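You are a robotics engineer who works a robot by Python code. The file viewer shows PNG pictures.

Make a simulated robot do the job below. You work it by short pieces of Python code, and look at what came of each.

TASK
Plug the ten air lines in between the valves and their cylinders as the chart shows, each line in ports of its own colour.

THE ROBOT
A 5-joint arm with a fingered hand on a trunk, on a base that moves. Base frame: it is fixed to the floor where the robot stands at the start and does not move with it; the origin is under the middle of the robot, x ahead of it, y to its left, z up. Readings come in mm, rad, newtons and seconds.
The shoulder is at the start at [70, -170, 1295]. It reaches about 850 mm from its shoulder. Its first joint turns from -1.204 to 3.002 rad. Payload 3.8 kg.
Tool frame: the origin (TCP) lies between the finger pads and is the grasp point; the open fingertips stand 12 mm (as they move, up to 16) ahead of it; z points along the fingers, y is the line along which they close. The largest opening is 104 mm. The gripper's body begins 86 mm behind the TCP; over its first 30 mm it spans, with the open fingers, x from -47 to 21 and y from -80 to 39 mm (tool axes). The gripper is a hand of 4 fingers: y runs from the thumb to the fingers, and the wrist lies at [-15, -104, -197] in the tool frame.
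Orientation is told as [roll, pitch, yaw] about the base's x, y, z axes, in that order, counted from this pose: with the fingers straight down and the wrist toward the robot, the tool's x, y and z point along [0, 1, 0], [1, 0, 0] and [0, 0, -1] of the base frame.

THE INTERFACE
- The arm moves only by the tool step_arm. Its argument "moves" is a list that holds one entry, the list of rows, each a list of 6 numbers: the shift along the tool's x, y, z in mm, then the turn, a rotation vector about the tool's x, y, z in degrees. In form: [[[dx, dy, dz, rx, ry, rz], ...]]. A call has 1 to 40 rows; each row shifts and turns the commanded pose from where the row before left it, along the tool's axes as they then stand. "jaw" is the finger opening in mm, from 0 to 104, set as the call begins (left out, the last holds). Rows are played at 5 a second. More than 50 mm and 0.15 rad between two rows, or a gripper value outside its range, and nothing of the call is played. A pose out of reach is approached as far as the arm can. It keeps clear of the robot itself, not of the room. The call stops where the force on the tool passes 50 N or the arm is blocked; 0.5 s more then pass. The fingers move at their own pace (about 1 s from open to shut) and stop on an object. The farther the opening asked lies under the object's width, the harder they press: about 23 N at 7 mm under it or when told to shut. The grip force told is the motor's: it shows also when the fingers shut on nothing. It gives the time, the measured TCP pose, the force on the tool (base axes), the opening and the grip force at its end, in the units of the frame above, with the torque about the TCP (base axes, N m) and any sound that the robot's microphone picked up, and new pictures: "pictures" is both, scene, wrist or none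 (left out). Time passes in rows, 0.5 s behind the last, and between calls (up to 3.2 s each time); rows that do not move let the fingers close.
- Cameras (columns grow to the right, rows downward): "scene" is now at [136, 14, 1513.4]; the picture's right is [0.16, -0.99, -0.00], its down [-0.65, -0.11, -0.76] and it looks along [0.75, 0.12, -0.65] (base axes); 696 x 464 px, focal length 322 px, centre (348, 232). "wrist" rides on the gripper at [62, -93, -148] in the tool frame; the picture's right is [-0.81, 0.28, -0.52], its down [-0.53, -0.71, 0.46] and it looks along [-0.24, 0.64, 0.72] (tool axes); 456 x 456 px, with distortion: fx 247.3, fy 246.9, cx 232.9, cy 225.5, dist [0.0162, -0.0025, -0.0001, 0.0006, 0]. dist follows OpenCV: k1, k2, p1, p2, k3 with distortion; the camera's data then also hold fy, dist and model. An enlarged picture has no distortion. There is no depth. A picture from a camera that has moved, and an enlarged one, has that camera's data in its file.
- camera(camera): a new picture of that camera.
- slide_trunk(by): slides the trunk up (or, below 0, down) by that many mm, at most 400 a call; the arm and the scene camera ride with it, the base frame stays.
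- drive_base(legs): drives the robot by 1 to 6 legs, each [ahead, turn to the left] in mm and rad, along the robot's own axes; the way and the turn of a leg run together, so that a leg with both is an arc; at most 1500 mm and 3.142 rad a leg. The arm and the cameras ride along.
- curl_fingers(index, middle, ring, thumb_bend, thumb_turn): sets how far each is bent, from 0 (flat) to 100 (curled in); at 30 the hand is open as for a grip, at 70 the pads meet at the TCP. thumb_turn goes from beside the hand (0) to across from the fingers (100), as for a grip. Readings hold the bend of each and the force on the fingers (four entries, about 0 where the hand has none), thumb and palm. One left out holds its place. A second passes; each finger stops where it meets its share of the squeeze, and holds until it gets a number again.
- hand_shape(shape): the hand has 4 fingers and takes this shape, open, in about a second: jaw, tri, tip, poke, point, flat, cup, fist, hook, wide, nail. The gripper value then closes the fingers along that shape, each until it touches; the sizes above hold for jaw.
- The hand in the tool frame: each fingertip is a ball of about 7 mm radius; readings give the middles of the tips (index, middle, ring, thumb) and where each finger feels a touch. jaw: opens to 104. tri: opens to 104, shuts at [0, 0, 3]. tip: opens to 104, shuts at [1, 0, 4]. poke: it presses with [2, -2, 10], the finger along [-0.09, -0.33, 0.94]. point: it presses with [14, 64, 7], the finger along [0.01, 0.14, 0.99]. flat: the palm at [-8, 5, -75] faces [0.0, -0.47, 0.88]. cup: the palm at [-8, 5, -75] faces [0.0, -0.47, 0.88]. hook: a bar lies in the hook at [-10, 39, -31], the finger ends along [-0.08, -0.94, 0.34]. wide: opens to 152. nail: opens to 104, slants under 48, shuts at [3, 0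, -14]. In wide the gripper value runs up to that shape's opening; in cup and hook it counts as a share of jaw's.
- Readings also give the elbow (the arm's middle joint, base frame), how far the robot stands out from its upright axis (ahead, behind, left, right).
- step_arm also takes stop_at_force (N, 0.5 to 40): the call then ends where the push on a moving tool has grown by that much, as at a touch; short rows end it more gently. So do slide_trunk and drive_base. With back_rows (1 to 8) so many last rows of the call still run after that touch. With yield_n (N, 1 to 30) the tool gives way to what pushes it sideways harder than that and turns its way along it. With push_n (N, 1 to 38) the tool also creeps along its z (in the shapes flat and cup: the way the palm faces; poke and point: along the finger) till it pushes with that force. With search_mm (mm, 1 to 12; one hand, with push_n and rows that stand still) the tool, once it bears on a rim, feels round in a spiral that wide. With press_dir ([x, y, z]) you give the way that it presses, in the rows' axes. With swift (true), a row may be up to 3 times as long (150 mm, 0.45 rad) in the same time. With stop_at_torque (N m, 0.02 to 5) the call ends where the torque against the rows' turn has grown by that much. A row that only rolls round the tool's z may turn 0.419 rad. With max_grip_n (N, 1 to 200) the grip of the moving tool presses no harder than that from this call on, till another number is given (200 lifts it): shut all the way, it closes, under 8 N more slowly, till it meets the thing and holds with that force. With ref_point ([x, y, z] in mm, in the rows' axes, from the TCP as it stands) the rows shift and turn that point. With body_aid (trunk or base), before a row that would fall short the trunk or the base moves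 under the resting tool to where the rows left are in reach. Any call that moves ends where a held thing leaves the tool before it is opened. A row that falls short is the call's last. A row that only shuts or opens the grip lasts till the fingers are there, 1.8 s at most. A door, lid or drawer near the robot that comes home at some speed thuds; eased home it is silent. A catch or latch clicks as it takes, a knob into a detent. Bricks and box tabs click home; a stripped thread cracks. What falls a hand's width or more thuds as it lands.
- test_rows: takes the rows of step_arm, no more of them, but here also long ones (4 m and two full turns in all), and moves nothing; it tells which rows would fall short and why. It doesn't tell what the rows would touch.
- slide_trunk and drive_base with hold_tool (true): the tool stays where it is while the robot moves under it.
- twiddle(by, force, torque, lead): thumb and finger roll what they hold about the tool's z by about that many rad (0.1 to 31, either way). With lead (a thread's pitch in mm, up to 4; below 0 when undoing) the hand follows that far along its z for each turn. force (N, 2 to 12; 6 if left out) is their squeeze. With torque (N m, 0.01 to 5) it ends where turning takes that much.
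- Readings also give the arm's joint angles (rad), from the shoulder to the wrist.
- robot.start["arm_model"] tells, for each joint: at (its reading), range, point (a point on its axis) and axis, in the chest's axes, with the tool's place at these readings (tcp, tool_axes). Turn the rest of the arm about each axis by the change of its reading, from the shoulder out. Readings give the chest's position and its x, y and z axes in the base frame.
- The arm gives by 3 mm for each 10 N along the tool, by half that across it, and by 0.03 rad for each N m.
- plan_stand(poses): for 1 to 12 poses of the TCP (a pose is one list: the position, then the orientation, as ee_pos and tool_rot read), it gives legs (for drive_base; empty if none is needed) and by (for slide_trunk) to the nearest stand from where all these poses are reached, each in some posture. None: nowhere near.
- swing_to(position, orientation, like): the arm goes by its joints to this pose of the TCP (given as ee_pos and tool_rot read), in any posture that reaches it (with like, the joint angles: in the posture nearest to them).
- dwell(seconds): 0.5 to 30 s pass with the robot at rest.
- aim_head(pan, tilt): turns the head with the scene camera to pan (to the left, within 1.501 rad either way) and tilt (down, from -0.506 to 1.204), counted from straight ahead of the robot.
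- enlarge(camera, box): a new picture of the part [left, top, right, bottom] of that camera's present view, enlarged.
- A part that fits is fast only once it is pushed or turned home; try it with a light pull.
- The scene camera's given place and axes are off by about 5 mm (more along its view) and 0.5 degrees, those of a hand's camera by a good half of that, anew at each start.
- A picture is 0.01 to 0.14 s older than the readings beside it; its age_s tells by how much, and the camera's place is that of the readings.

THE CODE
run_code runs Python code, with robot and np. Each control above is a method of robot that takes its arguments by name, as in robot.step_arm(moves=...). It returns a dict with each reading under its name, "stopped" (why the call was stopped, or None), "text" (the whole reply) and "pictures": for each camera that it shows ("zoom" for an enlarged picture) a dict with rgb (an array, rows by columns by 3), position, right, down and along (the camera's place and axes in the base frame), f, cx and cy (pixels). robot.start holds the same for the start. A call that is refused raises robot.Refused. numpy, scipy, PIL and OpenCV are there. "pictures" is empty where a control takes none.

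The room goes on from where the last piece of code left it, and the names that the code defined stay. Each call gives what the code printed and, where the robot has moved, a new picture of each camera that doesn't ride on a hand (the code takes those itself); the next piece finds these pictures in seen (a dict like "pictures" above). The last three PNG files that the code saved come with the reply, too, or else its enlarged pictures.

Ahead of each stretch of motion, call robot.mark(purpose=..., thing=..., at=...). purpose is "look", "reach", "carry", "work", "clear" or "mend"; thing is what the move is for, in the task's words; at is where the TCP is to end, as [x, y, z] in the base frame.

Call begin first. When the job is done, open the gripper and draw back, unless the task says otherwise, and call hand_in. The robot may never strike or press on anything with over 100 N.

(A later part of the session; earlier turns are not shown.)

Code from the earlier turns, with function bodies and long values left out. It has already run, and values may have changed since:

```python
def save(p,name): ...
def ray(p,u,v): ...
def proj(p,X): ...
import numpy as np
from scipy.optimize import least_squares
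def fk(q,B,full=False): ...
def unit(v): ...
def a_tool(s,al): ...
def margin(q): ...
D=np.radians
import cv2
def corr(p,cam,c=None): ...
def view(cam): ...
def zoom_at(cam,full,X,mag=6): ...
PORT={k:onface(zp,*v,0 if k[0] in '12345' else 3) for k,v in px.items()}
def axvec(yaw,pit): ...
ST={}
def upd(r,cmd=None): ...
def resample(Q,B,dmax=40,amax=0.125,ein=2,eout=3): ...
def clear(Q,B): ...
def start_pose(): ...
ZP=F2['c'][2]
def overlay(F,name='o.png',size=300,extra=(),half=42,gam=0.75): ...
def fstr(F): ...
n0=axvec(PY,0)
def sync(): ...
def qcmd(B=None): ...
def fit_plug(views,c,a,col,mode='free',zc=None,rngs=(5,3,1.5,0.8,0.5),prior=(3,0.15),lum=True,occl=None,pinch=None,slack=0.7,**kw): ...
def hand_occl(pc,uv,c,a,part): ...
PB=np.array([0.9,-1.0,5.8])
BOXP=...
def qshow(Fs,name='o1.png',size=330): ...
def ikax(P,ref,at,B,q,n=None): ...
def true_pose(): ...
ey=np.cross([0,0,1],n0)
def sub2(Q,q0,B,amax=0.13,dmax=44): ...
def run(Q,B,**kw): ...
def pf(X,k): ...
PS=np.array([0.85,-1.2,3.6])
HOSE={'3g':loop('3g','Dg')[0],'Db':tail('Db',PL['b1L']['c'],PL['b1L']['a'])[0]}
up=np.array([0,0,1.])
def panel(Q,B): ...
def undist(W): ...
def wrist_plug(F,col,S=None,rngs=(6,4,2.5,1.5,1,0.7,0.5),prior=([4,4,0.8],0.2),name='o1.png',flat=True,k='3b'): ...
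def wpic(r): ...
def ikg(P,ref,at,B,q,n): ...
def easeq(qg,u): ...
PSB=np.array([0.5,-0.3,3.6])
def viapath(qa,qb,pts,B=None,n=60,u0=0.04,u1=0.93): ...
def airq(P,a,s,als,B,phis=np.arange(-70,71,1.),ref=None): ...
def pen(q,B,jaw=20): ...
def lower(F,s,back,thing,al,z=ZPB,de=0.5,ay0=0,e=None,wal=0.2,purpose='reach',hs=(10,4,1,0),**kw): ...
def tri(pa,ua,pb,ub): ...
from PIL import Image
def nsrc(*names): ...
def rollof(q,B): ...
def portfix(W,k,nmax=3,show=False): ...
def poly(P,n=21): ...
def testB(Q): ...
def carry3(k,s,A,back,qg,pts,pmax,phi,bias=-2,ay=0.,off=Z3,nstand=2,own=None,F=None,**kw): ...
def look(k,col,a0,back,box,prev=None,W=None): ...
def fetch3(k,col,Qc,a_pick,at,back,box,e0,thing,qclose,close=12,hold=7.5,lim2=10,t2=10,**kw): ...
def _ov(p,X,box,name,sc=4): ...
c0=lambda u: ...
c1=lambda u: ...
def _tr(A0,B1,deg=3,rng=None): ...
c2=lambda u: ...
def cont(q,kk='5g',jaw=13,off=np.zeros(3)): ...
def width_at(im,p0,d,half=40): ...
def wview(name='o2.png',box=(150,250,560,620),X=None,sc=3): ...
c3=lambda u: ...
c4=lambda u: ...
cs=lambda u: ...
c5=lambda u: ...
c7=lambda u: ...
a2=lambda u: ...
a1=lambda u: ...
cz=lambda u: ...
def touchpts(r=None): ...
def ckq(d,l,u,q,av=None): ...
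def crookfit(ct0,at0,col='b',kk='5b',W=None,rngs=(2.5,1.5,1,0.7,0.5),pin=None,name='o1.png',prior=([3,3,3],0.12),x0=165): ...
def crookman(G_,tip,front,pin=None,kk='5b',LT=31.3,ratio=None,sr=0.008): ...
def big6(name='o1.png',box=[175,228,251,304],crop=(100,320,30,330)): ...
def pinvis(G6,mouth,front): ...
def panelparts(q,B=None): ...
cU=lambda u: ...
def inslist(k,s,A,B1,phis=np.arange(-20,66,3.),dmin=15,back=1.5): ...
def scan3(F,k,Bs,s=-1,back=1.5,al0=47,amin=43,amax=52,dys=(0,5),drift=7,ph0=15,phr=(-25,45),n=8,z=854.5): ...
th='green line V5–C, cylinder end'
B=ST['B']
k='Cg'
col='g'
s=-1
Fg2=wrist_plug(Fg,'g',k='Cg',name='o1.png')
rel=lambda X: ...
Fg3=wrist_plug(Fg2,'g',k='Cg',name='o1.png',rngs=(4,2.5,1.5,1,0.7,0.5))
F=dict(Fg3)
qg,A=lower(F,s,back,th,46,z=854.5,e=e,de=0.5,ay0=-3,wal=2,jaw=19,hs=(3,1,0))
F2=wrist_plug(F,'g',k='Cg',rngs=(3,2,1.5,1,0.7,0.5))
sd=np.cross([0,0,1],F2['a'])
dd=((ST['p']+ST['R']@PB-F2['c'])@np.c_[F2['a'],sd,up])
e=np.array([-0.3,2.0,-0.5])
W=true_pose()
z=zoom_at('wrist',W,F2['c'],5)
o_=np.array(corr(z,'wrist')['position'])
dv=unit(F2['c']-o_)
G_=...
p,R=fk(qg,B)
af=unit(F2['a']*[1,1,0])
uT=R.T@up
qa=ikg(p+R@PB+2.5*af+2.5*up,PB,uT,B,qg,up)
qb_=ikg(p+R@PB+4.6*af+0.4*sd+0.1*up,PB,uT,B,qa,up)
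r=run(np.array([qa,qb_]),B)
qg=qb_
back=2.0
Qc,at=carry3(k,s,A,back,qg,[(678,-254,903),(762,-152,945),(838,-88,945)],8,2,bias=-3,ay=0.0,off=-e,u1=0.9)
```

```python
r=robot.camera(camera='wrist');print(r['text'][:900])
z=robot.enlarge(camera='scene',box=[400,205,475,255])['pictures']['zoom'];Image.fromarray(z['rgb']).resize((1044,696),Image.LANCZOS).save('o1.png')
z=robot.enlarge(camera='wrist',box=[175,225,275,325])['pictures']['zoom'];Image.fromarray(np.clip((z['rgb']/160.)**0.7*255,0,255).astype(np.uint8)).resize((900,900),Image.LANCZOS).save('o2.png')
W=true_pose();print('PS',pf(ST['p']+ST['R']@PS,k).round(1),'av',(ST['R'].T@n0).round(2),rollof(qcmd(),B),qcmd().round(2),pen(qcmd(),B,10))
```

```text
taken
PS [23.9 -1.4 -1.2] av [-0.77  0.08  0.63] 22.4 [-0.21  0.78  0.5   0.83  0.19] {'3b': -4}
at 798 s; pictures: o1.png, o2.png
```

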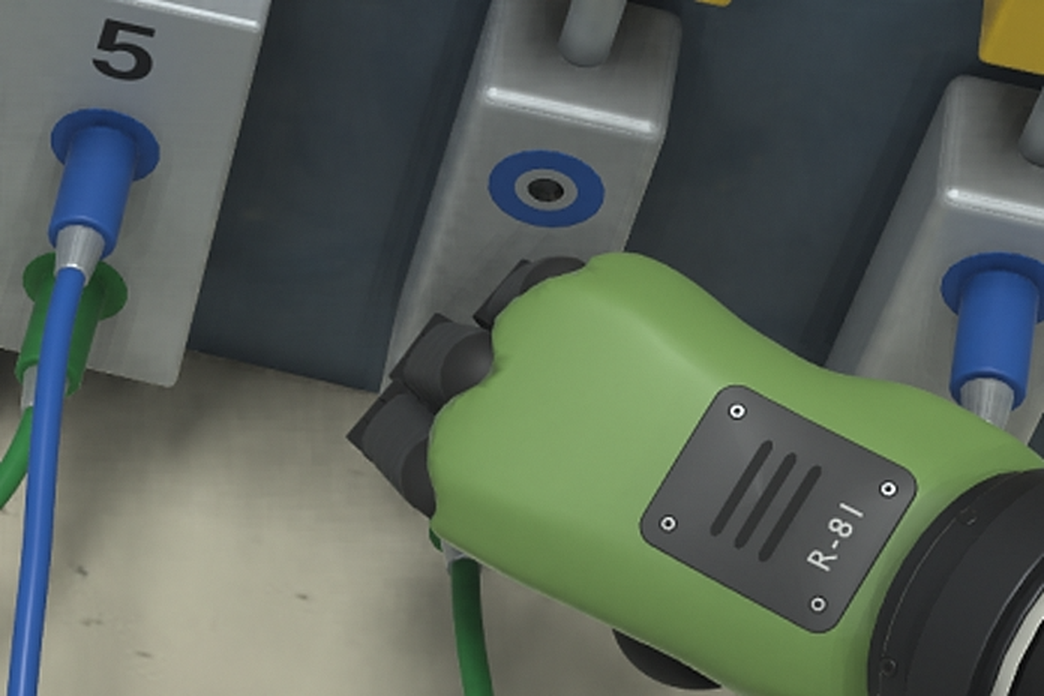

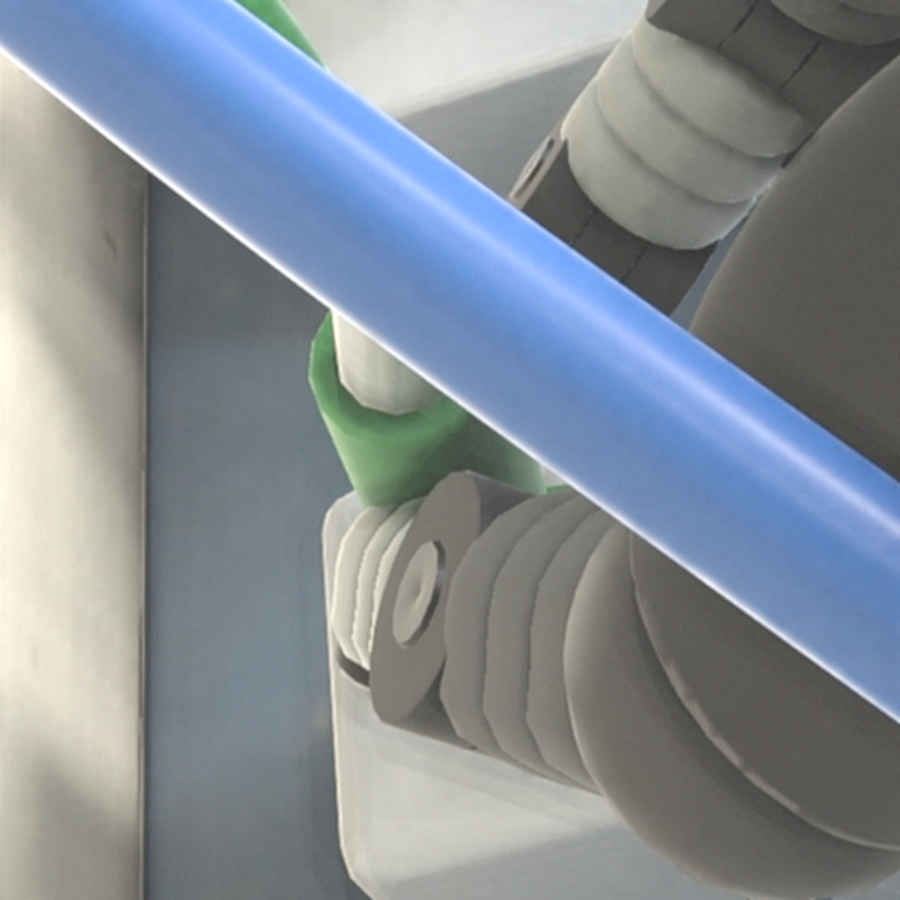

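```python
zs=robot.enlarge(camera='scene',box=[420,232,450,252])['pictures']['zoom'];ps=corr(zs,'scene');pw=corr(z,'wrist')
im=cv2.resize(zs['rgb'],None,fx=1.5,fy=1.5,interpolation=cv2.INTER_CUBIC)
S=view('scene');z5=robot.enlarge(camera='scene',box=[400,205,475,255])['pictures']['zoom'];p5=corr(z5,'scene');c5_=lambda u:np.array(u)*z5['rgb'].shape[1]/1044-0.5
print('Cb seen',c5_((546,188)).round(1),proj(p5,PORT['Cb'][None]).round(1));off=c5_((546,188))-proj(p5,PORT['Cb'][None])[0]
o_,d_=ray(p5,*(c5_((465,561))-off));print([pf(o_+d_*(z_-o_[2])/d_[2],k).round(1) for z_ in (901,904,907)])
o_,d_=ray(pw,*(np.array((392,362))*456/900-0.5));d_=unit(d_);print([pf(o_+d_*t_,k).round(1) for t_ in (165,170,175,180)])
imw=cv2.resize(np.clip((z['rgb']/160.)**0.7*255,0,255).astype(np.uint8),(900,900),interpolation=cv2.INTER_CUBIC);th_=np.linspace(0,2*np.pi,50)[:,None]
for d0,rad,cl in ((0,11,(255,255,0)),(37,7.2,(255,0,0)),(11,7.2,(255,0,255))):
    for u in proj(pw,PORT[k]-d0*n0+rad*(np.cos(th_)*ey+np.sin(th_)*up)): cv2.circle(imw,(int((u[0]+.5)*900/456),int((u[1]+.5)*900/456)),2,cl,-1)
Image.fromarray(imw).save('o1.png');print(ST['r']['text'][:700])
```

```text
Cb seen [363.5 124.8] [[363.2 123.8]]
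[array([43.5, -4.2, -6.4]), array([45.8, -3.9, -3.4]), array([48.1, -3.6, -0.4])]
[array([41.3, -1.6, -0.3]), array([37.4,  1.3, -1.6]), array([33.6,  4.2, -2.9]), array([29.7,  7.2, -4.1])]
clock: 795.4
ee_pos: [939.1, -73.4, 911.3]
tool_rot: [-0.65, -0.386, 1.545]
contact_force: [-1.3, 0.5, -1.0]
torque: [0.01, -0.01, 0.0]
gripper_width: 8.6
grasp_force: 4.9
shape: tip
bend: [68.0, 100.0, 100.0, 67.0, 100.0]
finger forces: [2.8, 0.0, 0.1, 0.0, 3.0, 0.0]
fingertips: [[1.2, 9.2, 4.5], [-8.1, -2.2, -56.8], [-25.2, -4.5, -64.1], [0.4, -9.8, 1.5]]
touch: [[1.1, 6.9, 3.6], -, -, [1.2, -7.2, 3.0]]
joint angles: [-0.202, 0.778, 0.0, 0.497, 0.0, 0.833, 0.185]
elbow: [634.2, -225.3, 1231.8]
joints allow a turn about the tool's z of: [0.0, 0.0]
trunk travel left (down, up): [-926.0, 14.0]
robot x, y, heading: [234.2, -113.9, 1.181]
stands out: [328.0, 272.0, 309.0, 655.0]
chest position:
at 798 s; pictures: o1.png
```

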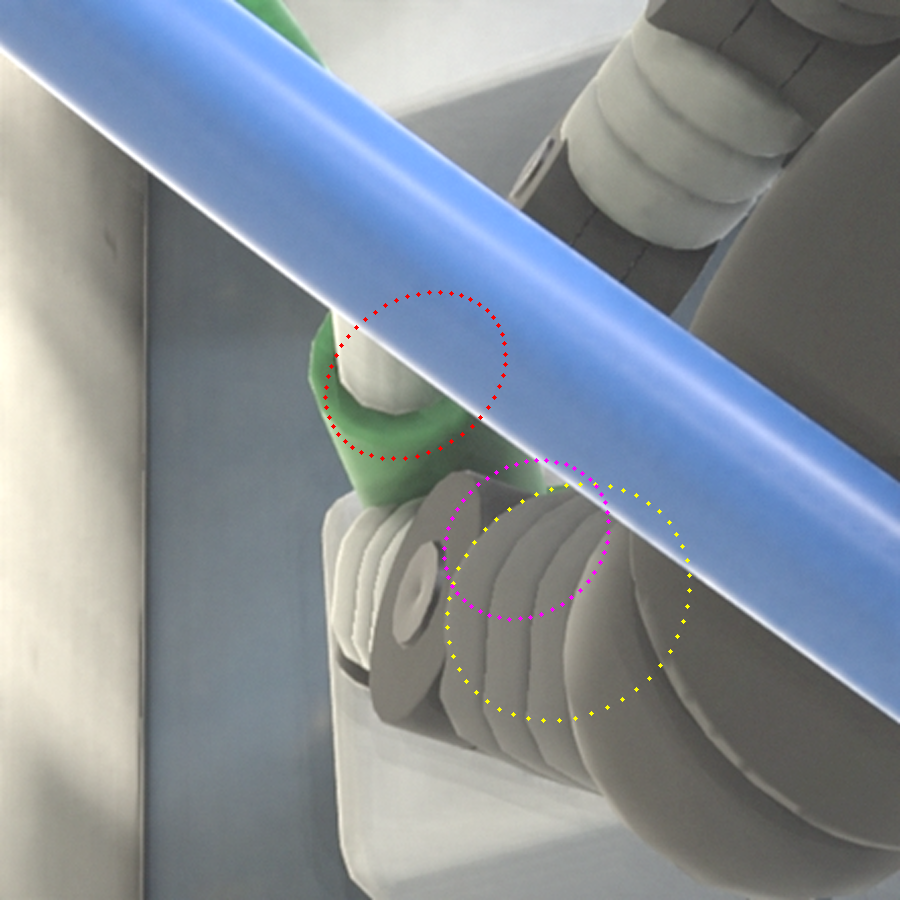

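```python
q0=qcmd();p,R=start_pose();av0=R.T@n0;Pp=np.array([1.1,-0.3,3.4]);X0=p+R@Pp
def rollq(q0,Pp,X0,av,phi,wa=40):
    def f(q):
        p_,R_=fk(q,B);return np.r_[(p_+R_@Pp-X0)*3,(R_@av-n0)*wa*3,(rollof(q,B)-phi)*0.3]
    q=least_squares(f,q0).x;return q,np.degrees(np.arccos(min(1,(fk(q,B)[1]@av)@n0))),rollof(q,B)
for ph in (16,10,4): q_,mi,ro=rollq(q0,Pp,X0,av0,ph);print(ph,q_.round(2),round(mi,1),round(ro,1),(fk(q_,B)[1].T@n0).round(2),pen(q_,B,10),panel([q_],B).round())
Q=np.array([rollq(q0,Pp,X0,av0,ph)[0] for ph in (16,10)]);print(testB(Q))
r=run(Q,B,pictures='wrist',stop_at_force=8);print(r.get('touch'),r['finger forces'])
G=look(k,col,a_tool(-1,D(38)),1.0,BOXP,None,wpic(r));qshow([G],'o1.png');save(wpic(r),'w.png')
```

```text
16 [-0.23  0.79  0.54  0.79  0.19] 0.0 20.9 [-0.78  0.08  0.63] {'3b': -3} [12.]
10 [-0.23  0.79  0.54  0.79  0.19] 0.0 20.9 [-0.78  0.08  0.63] {'3b': -3} [12.]
4 [-0.23  0.79  0.54  0.79  0.19] 0.0 20.9 [-0.78  0.08  0.63] {'3b': -3} [12.]
every row is in reach
  t 798.6 F [-1.3  0.4  0.7] w 8.6 g 5.2 stop None heard None
[[0.6, 7.2, 3.0], None, None, [0.3, -6.8, 1.8]] [3.3, 0.0, 0.0, 0.0, 3.4, 0.0]
  look n 21/28 ports 0 sh 1.2 tip depth 10.6 off [-8.1 -6.7] dir -13.7 -5.0 | alpha 37.9 out 0.6 along 1.7 y 0.6 ay -10
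at 799 s; pictures: scene, o1.png, w.png
```

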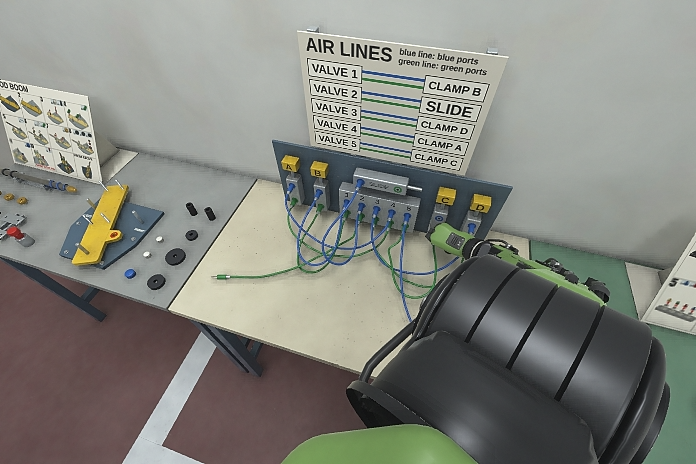

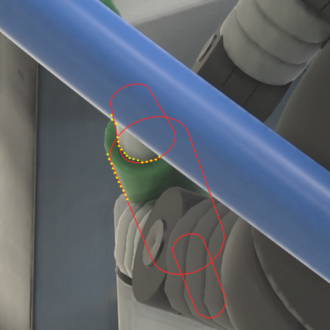

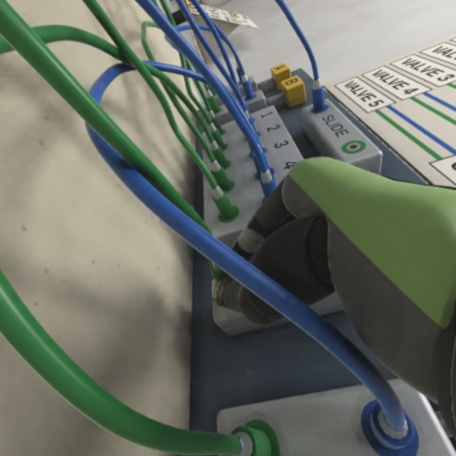

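```python
def rollf(q):
    y=fk(q,B)[1][:,1];return np.degrees(np.arctan2(y@up,y@ey))
def rollq(q0,Pp,X0,av,phi,wa=40):
    def f(q):
        p_,R_=fk(q,B);return np.r_[(p_+R_@Pp-X0)*3,(R_@av-n0)*wa,(rollf(q)-phi)*0.5]
    q=least_squares(f,q0).x;return q,np.degrees(np.arccos(min(1,(fk(q,B)[1]@av)@n0))),rollf(q)
q0=qcmd();p,R=start_pose();av0=R.T@n0;X0=p+R@Pp;print(rollf(q0));Q=[];q=q0
for ph in (16,11,6): q,mi,ro=rollq(q,Pp,X0,av0,ph);Q.append(q);print(ph,q.round(2),round(mi,1),round(ro,1),(fk(q,B)[1].T@n0).round(2),pen(q,B,10),panel([q],B).round())
print(testB(Q))
```

```text
20.94089538011626
16 [-0.3   0.82  0.69  0.64  0.19] 0.6 16.0 [-0.78  0.07  0.62] {'3b': 2} [11.]
11 [-0.36  0.85  0.82  0.48  0.18] 0.3 10.9 [-0.78  0.08  0.62] {'3b': 9} [11.]
6 [-0.4   0.86  0.92  0.34  0.15] 0.6 6.3 [-0.77  0.08  0.63] {} [12.]
every row is in reach
at 799 s; pictures: scene
```

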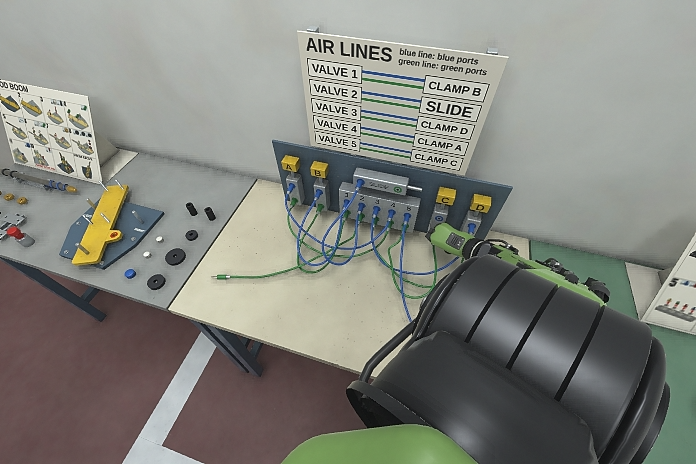

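```python
Q=[];q=q0
for ph in (18.5,16,13.5,11,9,8): q,mi,ro=rollq(q,Pp,X0,av0,ph);Q.append(q)
r=run(np.array(Q),B,pictures='wrist');print(r.get('touch'),r['finger forces'])
G=look(k,col,a_tool(-1,D(38)),1.0,BOXP,None,wpic(r));qshow([G],'o1.png');save(wpic(r),'w.png');print(pf(G['p']+G['R']@Pp,k).round(1))
```

```text
t 800.2 F [-0.9  0.7 -0.3] w 8.5 g 4.4 stop None heard None
[[0.3, 7.4, 4.5], None, None, [0.6, -8.1, 3.5]] [3.7, 0.0, 0.1, 0.0, 3.9, 0.1]
  look n 48/78 ports 0 sh 1.2 tip depth 3.9 off [  2.1 -10.2] dir 3.4 -10.6 | alpha 49.7 out 1.1 along -4.6 y 0.6 ay 6
[23.3 -0.2 -2.5]
at 800 s; pictures: scene, o1.png, w.png
```

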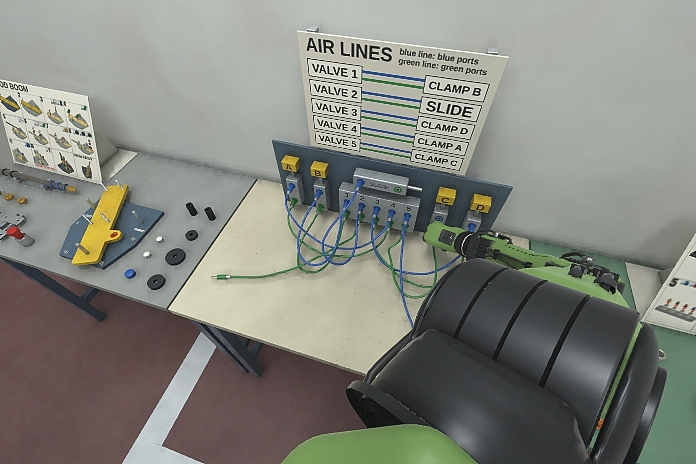

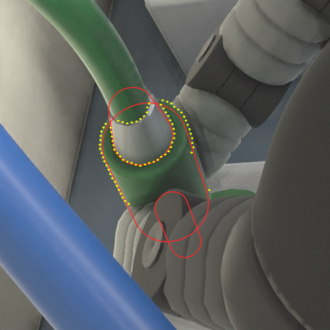

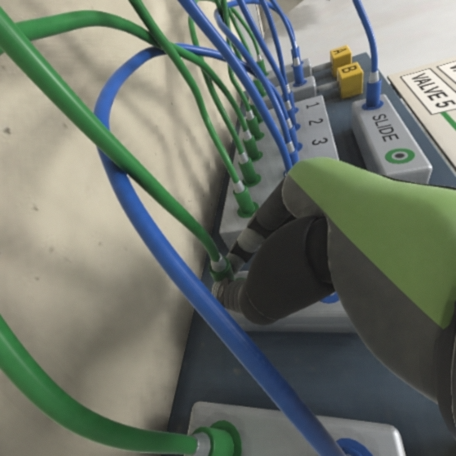

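```python
W=true_pose();v,n=portfix(W,'Sg',show=True);z=zoom_at('wrist',W,ST['p']+ST['R']@Pp-8*n0,6);pw=corr(z,'wrist');Image.fromarray(np.clip((z['rgb']/160.)**0.7*255,0,255).astype(np.uint8)).resize((912,912),Image.BICUBIC).save('o3.png')
for i,(dc_,pt) in enumerate(((24,0),(30,-10))):
    a_=unit(n0+np.tan(D(pt))*up);c_=ST['p']+ST['R']@Pp-(dc_-23.3)*a_
    G_=fit_plug([('wrist',z)],c_,a_,'g',rngs=(4,3,2,1.2,0.8,0.5),prior=(3,0.15),occl=hand_occl,pinch=ST['p']+ST['R']@np.array([0.45,-0.35,4.0]));print(G_['n'],G_['rms'],'centre',pf(G_['c']-v,k).round(1),'tip',pf(G_['c']-v+31*G_['a'],k).round(1),'dir %.1f %.1f'%(np.degrees(G_['a']@ey),np.degrees(G_['a'][2])));overlay(G_,'o%d.png'%(i+1),600)
```

```text
portfix [0. 0. 0.] []
[108] [0.06] centre [32.5 -2.2 -3. ] tip [ 2.3  1.3 -9.2] dir 6.5 -11.4
[106] [0.05] centre [32.7 -2.3 -3. ] tip [ 2.5  1.3 -9.2] dir 6.6 -11.5
at 804 s; pictures: o3.png, o1.png, o2.png
```

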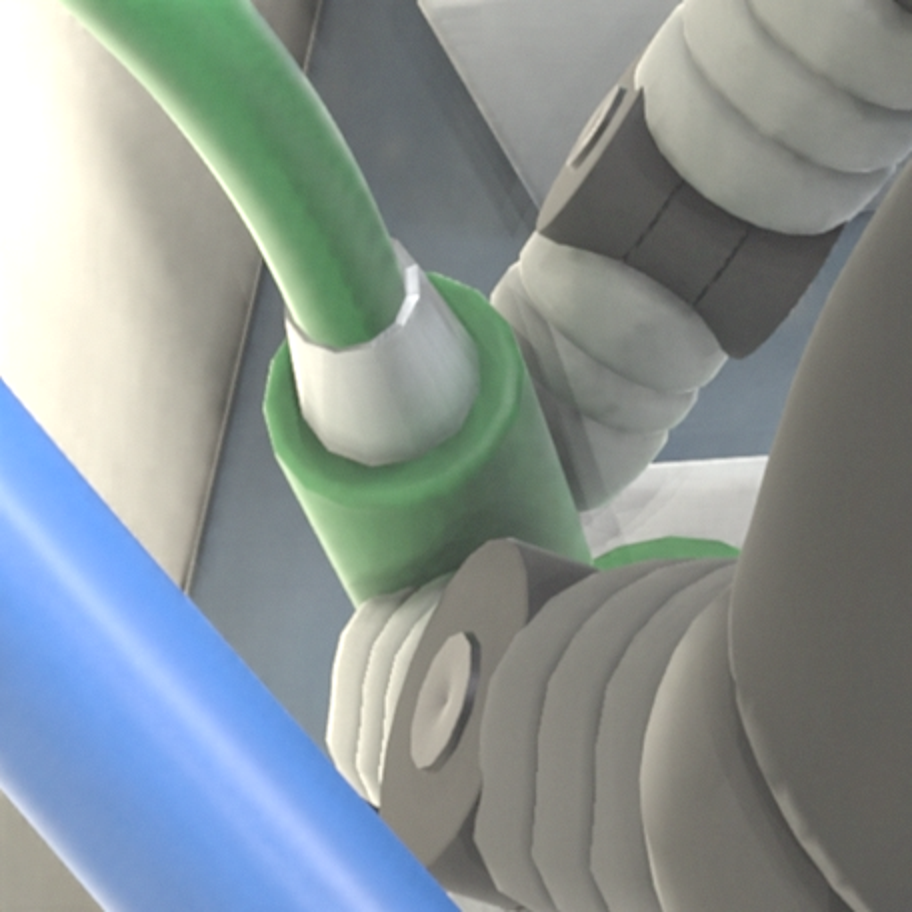

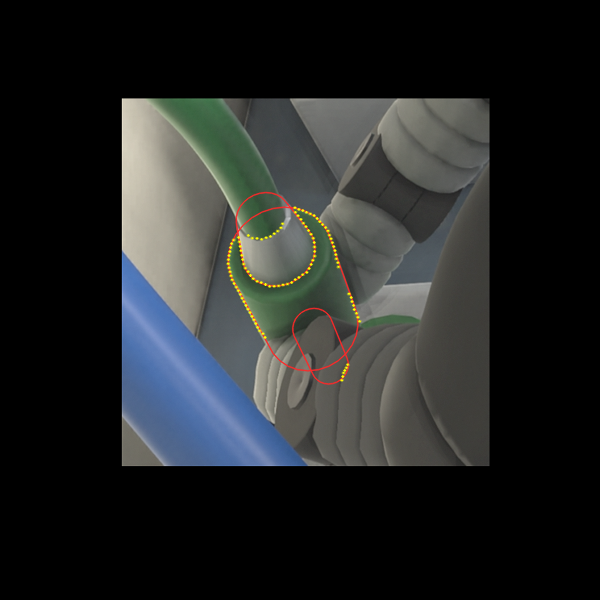

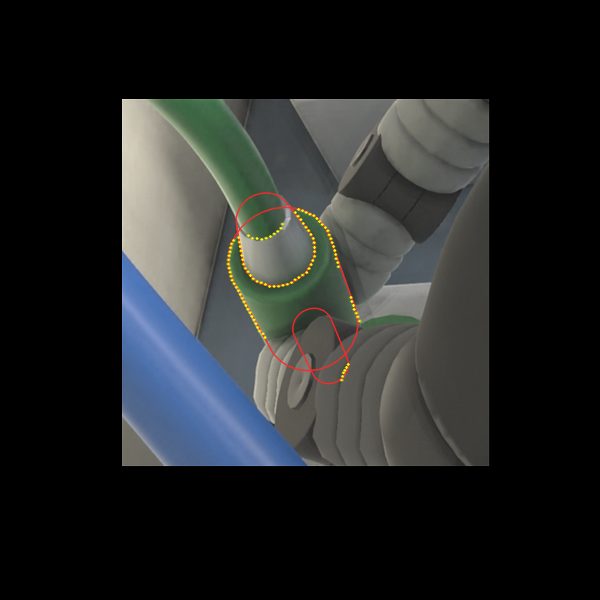

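```python
def penfit(c0,a0,col,kk,name='o1.png',bias=1.2,rngs=(3,2,1.2,0.8,0.5),rings=('Cg','5g','Dg')):
    W=true_pose();tp=touchpts();pin=(tp[0]+tp[1])/2 if tp else Pp;p,R=ST['p'],ST['R'];z=zoom_at('wrist',W,p+R@pin-6*n0,5)
    G_=fit_plug([('wrist',z)],p+R@c0,R@a0,col,rngs=rngs,prior=(3,0.15),occl=hand_occl,pinch=p+R@pin);pc=corr(z,'wrist');G_['ct0']=R.T@(G_['c']-p);c=G_['c']+bias*unit(G_['c']-pc['position'])
    G_['ct'],G_['at']=R.T@(c-p),R.T@G_['a'];pc_,Rc_=start_pose();G_['e']=p+R@pin-pc_-Rc_@pin;G_['pin']=pin;G_['tip']=pf(c+31*G_['a'],kk);G_['cw']=c;G_['W']=W
    print('  fit',G_['n'],G_['rms'],'pin',np.round(pin,1),'ahead %.1f'%((G_['ct']-pin)@G_['at']),'centre',pf(c,kk).round(1),'tip',G_['tip'].round(1),'dir %.1f %.1f'%(np.degrees(G_['a']@ey),np.degrees(G_['a'][2])),'e',G_['e'].round(1))
    im=cv2.resize(np.clip((z['rgb']/160.)**0.7*255,0,255).astype(np.uint8),None,fx=2,fy=2,interpolation=cv2.INTER_CUBIC);th_=np.linspace(0,2*np.pi,50)[:,None];u_=unit(np.cross(up,G_['a']));w_=np.cross(G_['a'],u_)
    for P,cl in [(PORT[kk]+11.3*(np.cos(th_)*ey+np.sin(th_)*up),(255,255,0))]+[(G_['c']+s_*G_['a']+rad*(np.cos(th_)*u_+np.sin(th_)*w_),(255,0,0)) for s_,rad in ((-13,7.2),(13,7.2),(31,3))]:
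        for u in proj(pc,P): cv2.circle(im,(int(2*u[0]+1),int(2*u[1]+1)),1,cl,-1)
    Image.fromarray(im).save(name);return G_
c0=ST['R'].T@(G_['c']-ST['p']);a0=ST['R'].T@G_['a'];q0=qcmd();p,R=start_pose();av0=R.T@n0;X0=p+R@Pp
def mv(d,q): return ikax(X0-d[0]*n0+d[1]*ey+d[2]*up,Pp,av0,B,q,n0)
q1=mv((4.5,0,1),q0);q2=mv((5.5,-1.5,7),q1);q3=mv((5,-2,9.8),q2);print([round(rollf(q_)) for q_ in (q1,q2,q3)])
r=run(np.array([q1,q2,q3]),B);print(r['finger forces']);G1=penfit(c0,a0,col,k,rngs=(4,3,2,1.2,0.8,0.5))
U=undist(G1['W']);pU=corr(U,'wrist');im=cv2.resize(U['rgb'],None,fx=1.5,fy=1.5,interpolation=cv2.INTER_CUBIC);th_=np.linspace(0,2*np.pi,30)[:,None]
for kk in ('Cg','Cb','5g','5b','Dg','Db','Sg','4g'):
    for u in proj(pU,PORT[kk]+11.3*(np.cos(th_)*ey+np.sin(th_)*up)): cv2.circle(im,(int(1.5*u[0]+.75),int(1.5*u[1]+.75)),1,(255,255,0),-1)
Image.fromarray(im).save('o2.png')
```

```text
[5, 2, 1]
  t 808.2 F [-0.4  0.9 -0.4] w 0.0 g 5.6 stop stopped in row 3: the held thing left the tool; the commanded pose is now the measured one heard None
[0.0, 0.0, 0.0, 0.0, 0.0, 0.0]
  fit [5] [0.05] pin [ 1.1 -0.3  3.4] ahead -8.3 centre [37.2 -4.1  7.8] tip [ 6.6 -0.9  3.6] dir 5.9 -7.8 e [0. 0. 0.]
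at 808 s; pictures: scene, o1.png, o2.png
```

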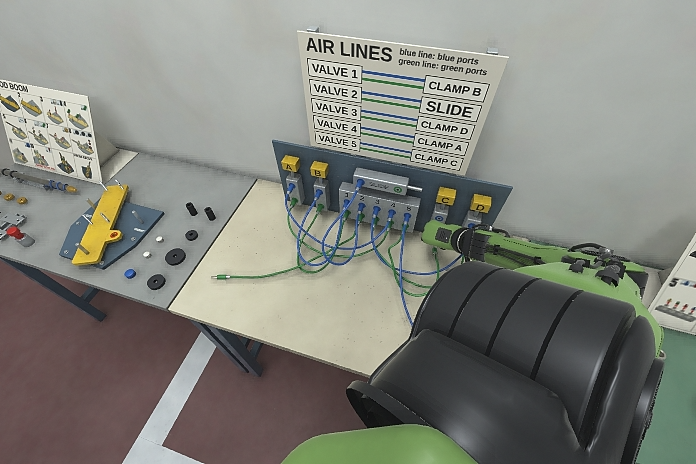

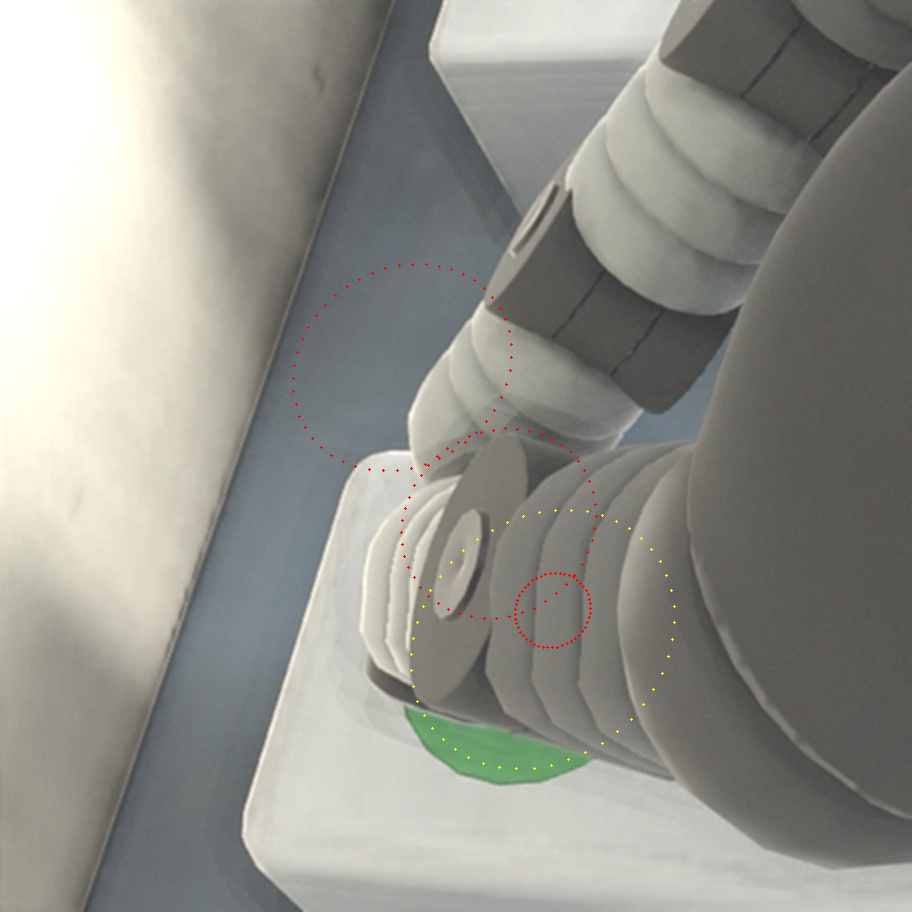

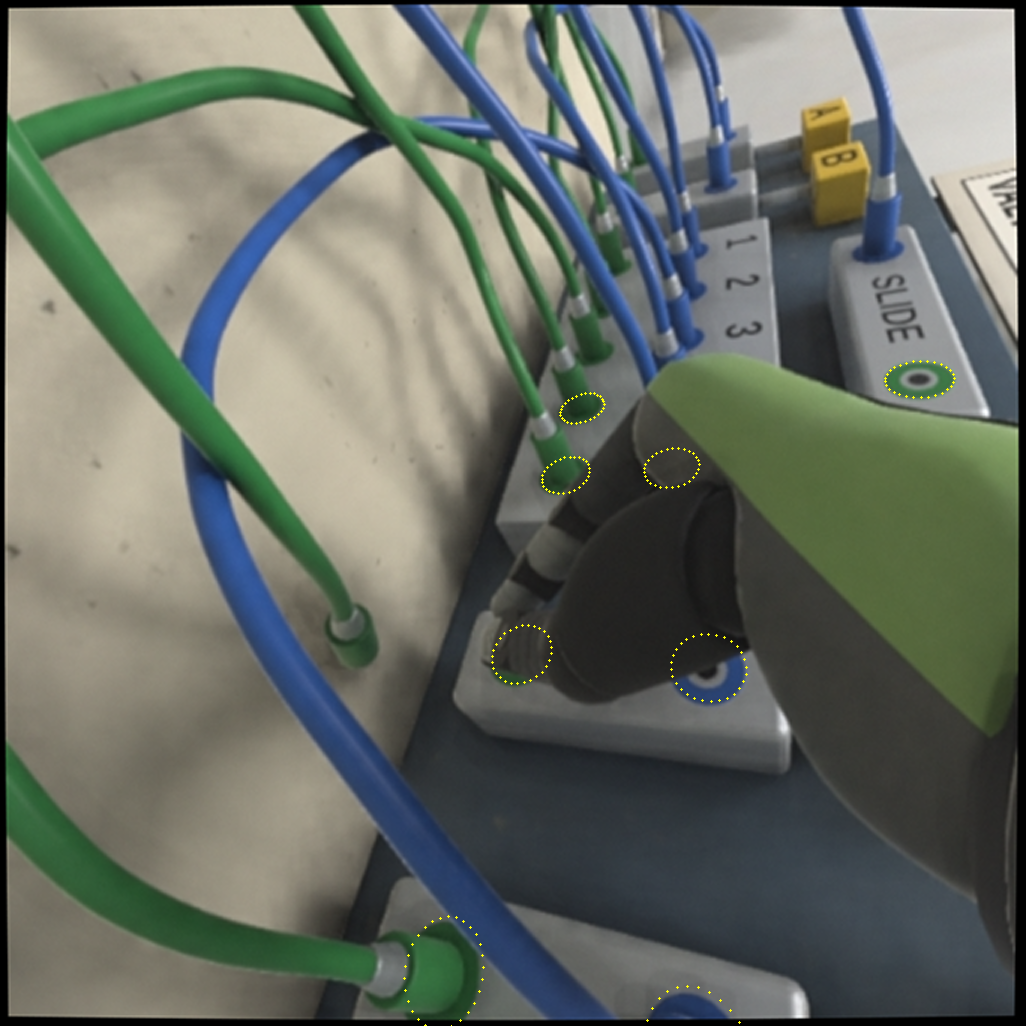

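```python
upd(ST['r']);sync();B=ST['B'];W=true_pose();S=view('scene');U=undist(W);pU=corr(U,'wrist')
zs=robot.enlarge(camera='scene',box=[360,210,510,310])['pictures']['zoom'];Image.fromarray(zs['rgb']).resize((1044,696),Image.LANCZOS).save('o2.png')
o_,d_=ray(pU,*(np.array((352,637))/1.5-0.5));d_=unit(d_);print([(o_+t_*d_).round() for t_ in (170,180,190,200,210)])
zw=zoom_at('wrist',W,o_+190*d_,5);Image.fromarray(np.clip((zw['rgb']/160.)**0.7*255,0,255).astype(np.uint8)).resize((912,912),Image.BICUBIC).save('o1.png')
```

```text
sync: meas-cmd [ 1.3 -0.4 -0.7] [-1.  2.  0.]
[array([911., -97., 880.]), array([917., -93., 874.]), array([924., -90., 867.]), array([931., -86., 861.]), array([937., -82., 855.])]
at 808 s; pictures: scene, o2.png, o1.png
```

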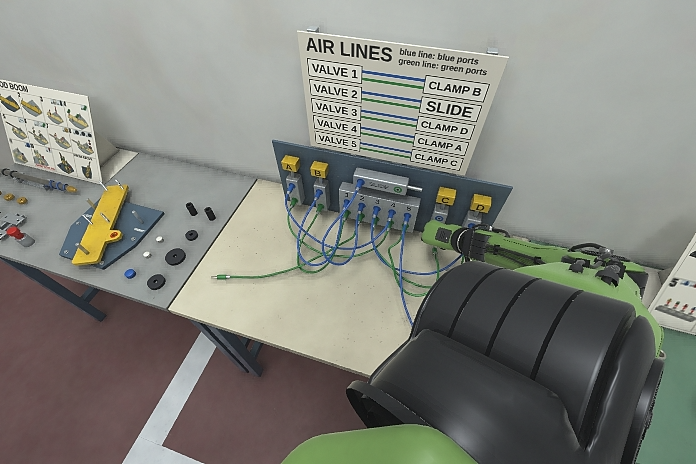

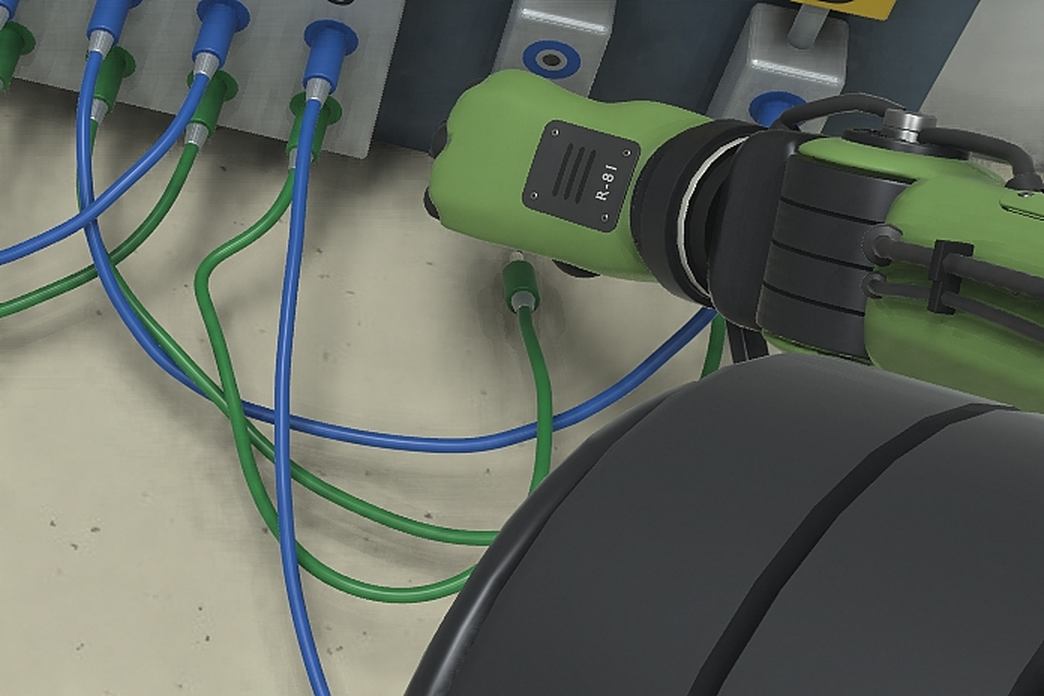

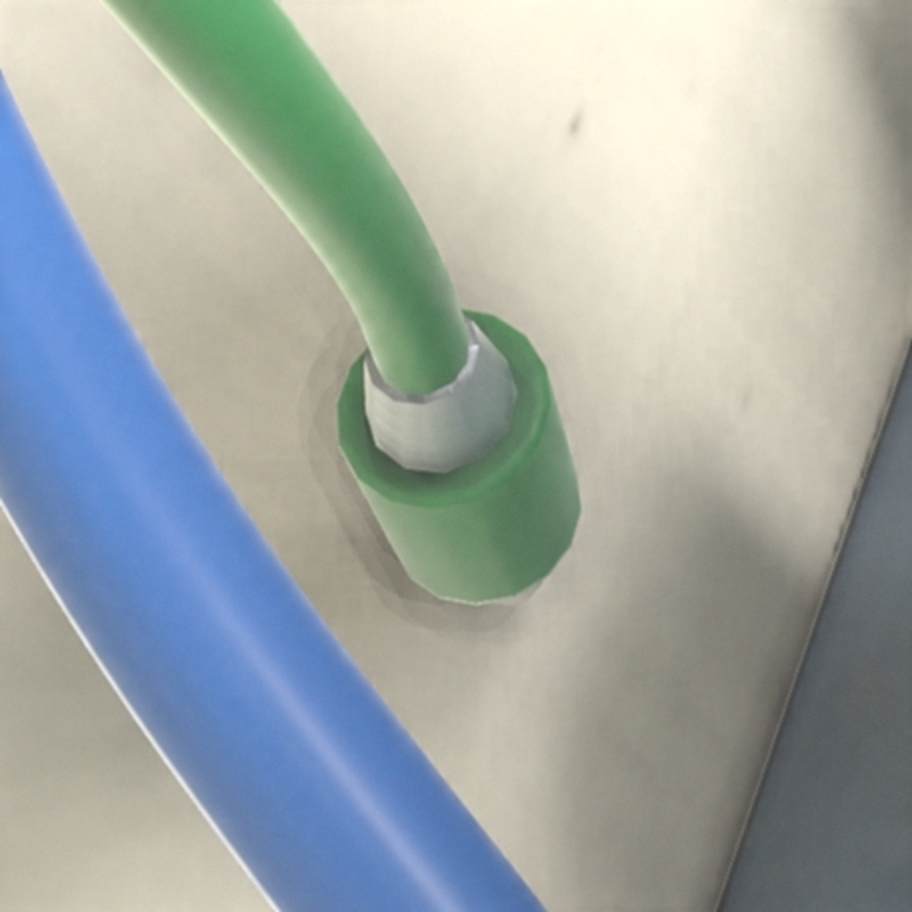

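```python
ps=corr(zs,'scene');pw=corr(zw,'wrist');cs=lambda u:np.array(u)*zs['rgb'].shape[1]/1044-0.5
Xr,d_=tri(ps,cs((522,294)),pw,np.array((443,407))/2-0.5);Xf,d2=tri(ps,cs((524,309)),pw,np.array((421,355))/2-0.5);print(Xr.round(1),d_,Xf.round(1),d2)
a_=axvec(D(12),D(-30));vw=np.array([0.3,1.0,1.0])*0
F=fit_plug([('scene',zoom_at('scene',S,Xr+13*a_,6)),('wrist',zw)],Xr+13*a_,a_,'g',rngs=(4,2.5,1.5,1,0.7,0.5),prior=([4,4,4],0.3));print(fstr(F),'tip',(F['c']+31*F['a']).round(1),pf(F['c'],k).round(1));overlay(F,'o1.png',450)
```

```text
[922.1 -87.4 867. ] 1.6969671661657084 [910.9 -89.6 873.2] 0.5223263880762498
c [925.9 -86.6 867.6] yaw 9.6 pit -28.2 n [143, 132] med [0.1, 0.1] tip [952.8 -82.1 853. ] [ 38.9 -14.5 -39.7]
at 808 s; pictures: o1.png
```

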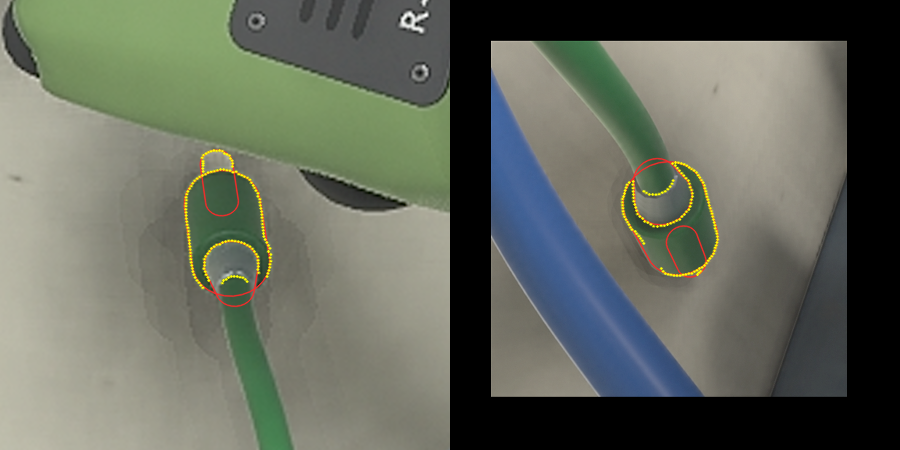

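```python
Fa_=F;HOSE['5g']=poly([(922,16,907),(895,17,905),(868,32,900),(845,28,897),(805,5,885),(765,-15,868),(745,-50,858),(765,-92,875),(820,-108,897),(870,-98,890),(906,-90,878)],21)
HOSE['5b']=poly([(922,16,954),(890,12,950),(850,3,932),(800,-10,905),(750,-25,878),(700,-50,858),(650,-110,853),(640,-190,853),(665,-262,857)],21)
keep=HOSE.pop('5g');HOSE['5g']=keep[:15]
for h in (1473,1420,1370):
    B1=B.copy();B1[3]=h;print('trunk',h)
    for al in (50,56,62,68):
        for yw in (9.6,):
            so=airq(F['c']-2*F['a'],axvec(D(yw),D(-28)),-1,(al,),B1,phis=np.arange(-50,51,2.),ref=PSB)
            print('  ',al,[(ph,round(margin(q_),2),pen(q_,B1,19),int(panel([q_],B1)[0]),int(clear([q_],B1)[0][0])) for _,ph,q_ in so],'| port',[(x[0],x[2][:14],x[3][1]) for x in inslist('Cg',-1,al-6,B1,np.arange(-50,50,2.))])
```

```text
trunk 1473
   50 [] | port [(-2.0, 'm 0.63 se 0.44', 25), (24.0, 'm 0.10 se 0.41', 1)]
   56 [] | port [(-16.0, 'm 0.67 se 0.31', 29)]
   62 [] | port [(-46.0, 'm 0.77 se 0.28', 13), (-36.0, 'm 0.76 se 0.26', 13)]
   68 [] | port []
trunk 1420
   50 [] | port [(-12.0, 'm 0.45 se 0.23', 31)]
   56 [] | port [(-20.0, 'm 0.51 se 0.21', 23)]
   62 [(18.0, np.float64(0.69), {'3g': 1, '3b': -8}, 26, 4)] | port [(-32.0, 'm 0.61 se 0.22', 13)]
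   68 [(6.0, np.float64(0.62), {'3g': 7, '3b': -7}, 32, 7)] | port []
trunk 1370
   50 [(22.0, np.float64(0.55), {'3g': 1, '3b': -8, 'pl': 11}, 17, 3)] | port [(-22.0, 'm 0.18 se 0.18', 21)]
   56 [(8.0, np.float64(0.42), {'3g': 11, '3b': -2}, 23, 7)] | port [(-26.0, 'm 0.30 se 0.17', 16)]
   62 [(-4.0, np.float64(0.35), {'3b': 3}, 30, 7)] | port [(-34.0, 'm 0.41 se 0.17', 11)]
   68 [(-14.0, np.float64(0.33), {'3b': 4}, 31, 5)] | port [(-44.0, 'm 0.54 se 0.19', 5)]
at 808 s; pictures: none, as the robot has not moved
```

```python
B1=B.copy();B1[3]=1380
for al in (54,57,60):
    for yw in (6,9.6,13):
        so=airq(F['c']-2*F['a'],axvec(D(yw),D(-28)),-1,(al,),B1,phis=np.arange(-50,51,1.),ref=PSB)
        print('  ',al,yw,[(ph,round(margin(q_),2),pen(q_,B1,19),int(panel([q_],B1)[0]),int(clear([q_],B1)[0][0])) for _,ph,q_ in so])
for al in (57,52,47,42): print(al,inslist('Cg',-1,al,B1,np.arange(-50,50,1.)))
nsrc('rebody','align','press','pull')
```

```text
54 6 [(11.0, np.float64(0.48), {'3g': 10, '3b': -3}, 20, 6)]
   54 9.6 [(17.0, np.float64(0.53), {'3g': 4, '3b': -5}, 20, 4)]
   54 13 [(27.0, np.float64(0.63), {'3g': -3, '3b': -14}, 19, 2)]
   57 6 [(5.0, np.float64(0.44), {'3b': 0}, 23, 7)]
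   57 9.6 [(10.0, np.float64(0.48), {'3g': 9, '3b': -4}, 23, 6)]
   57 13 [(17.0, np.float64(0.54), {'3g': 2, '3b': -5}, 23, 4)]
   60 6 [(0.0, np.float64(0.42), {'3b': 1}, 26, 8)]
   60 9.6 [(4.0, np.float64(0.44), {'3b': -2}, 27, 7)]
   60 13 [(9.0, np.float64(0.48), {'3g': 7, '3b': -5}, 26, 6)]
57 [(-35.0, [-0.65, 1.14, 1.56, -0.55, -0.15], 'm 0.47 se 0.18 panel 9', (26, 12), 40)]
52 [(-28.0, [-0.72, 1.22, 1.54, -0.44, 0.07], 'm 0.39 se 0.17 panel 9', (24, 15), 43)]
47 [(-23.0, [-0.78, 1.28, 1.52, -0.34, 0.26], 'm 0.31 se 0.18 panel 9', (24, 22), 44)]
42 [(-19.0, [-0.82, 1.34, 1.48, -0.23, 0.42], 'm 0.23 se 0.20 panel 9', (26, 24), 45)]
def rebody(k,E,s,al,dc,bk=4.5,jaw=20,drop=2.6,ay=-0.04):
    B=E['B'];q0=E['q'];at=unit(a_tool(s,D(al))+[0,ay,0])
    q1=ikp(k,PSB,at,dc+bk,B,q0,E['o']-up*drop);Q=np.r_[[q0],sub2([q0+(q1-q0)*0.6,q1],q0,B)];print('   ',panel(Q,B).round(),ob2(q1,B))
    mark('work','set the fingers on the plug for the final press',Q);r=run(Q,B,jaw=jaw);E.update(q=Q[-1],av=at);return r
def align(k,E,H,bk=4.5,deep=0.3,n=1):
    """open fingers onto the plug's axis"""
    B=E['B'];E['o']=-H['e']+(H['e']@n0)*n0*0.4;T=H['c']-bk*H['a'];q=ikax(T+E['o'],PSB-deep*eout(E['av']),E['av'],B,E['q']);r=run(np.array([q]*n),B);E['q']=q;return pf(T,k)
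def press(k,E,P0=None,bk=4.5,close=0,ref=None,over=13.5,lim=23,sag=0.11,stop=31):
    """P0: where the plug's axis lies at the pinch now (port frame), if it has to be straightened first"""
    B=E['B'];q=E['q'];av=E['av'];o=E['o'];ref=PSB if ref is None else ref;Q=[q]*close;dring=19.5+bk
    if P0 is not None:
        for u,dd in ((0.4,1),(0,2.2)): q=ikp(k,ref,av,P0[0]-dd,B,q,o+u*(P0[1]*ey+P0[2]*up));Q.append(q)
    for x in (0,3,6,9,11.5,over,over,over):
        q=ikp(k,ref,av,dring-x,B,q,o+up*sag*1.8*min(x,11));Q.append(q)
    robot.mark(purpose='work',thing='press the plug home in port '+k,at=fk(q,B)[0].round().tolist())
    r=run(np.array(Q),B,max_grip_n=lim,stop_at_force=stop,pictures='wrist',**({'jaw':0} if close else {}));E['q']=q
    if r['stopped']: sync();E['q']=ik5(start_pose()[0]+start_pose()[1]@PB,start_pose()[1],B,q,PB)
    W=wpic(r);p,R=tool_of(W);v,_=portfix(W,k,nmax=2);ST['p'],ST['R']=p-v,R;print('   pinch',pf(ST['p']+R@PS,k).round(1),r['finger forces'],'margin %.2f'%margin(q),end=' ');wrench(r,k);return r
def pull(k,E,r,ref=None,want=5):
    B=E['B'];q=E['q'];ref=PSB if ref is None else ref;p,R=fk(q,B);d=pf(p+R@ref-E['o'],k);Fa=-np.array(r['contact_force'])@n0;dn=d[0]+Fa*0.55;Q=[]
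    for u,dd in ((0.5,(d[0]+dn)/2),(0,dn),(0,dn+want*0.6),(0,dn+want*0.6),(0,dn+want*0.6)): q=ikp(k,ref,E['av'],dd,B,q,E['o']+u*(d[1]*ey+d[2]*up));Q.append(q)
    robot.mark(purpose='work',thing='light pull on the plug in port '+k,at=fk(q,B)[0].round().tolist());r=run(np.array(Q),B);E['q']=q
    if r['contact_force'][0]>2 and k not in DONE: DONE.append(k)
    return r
at 808 s; pictures: none, as the robot has not moved
```

```python
ath=a_tool(-1,D(58));ag=axvec(D(8),D(-28));Xt=F['c'].copy();at_w=F['a'].copy();Pg=Xt-3*at_w
_,ph,qgr=min(airq(Pg,ag,-1,(58,),B1,phis=np.arange(-30,31,1.),ref=PSB),key=lambda x:abs(x[1]));e=np.array([0,2.0,-0.5])
qhv=ikax(Pg+[-3,0,21]-e,PSB,ath,B1,qgr,ag);print(ph,qhv.round(2),pen(qhv,B1,19),panel([qhv],B1),[panel([qhv],np.r_[B[:3],h_])[0].round() for h_ in (1473,1450,1420,1400)])
q0=qcmd();Q=sub2(resample(viapath(q0,qhv,[(922,-80,945)],u0=0.1,u1=1.0),B,amax=0.14,dmax=30,ein=2,eout=2),q0,B,amax=0.148,dmax=49);print(len(Q),panel(Q,B).round(),[pen(q,B,19) for q in Q],testB(Q))
```

```text
5.0 [-0.91  1.36  1.33  0.19  0.5 ] {} [31.641] [np.float64(30.0), np.float64(32.0), np.float64(32.0), np.float64(32.0)]
5 [21. 29. 34. 32. 30.] [{}, {}, {}, {}, {}] every row is in reach
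at 808 s; pictures: scene
```

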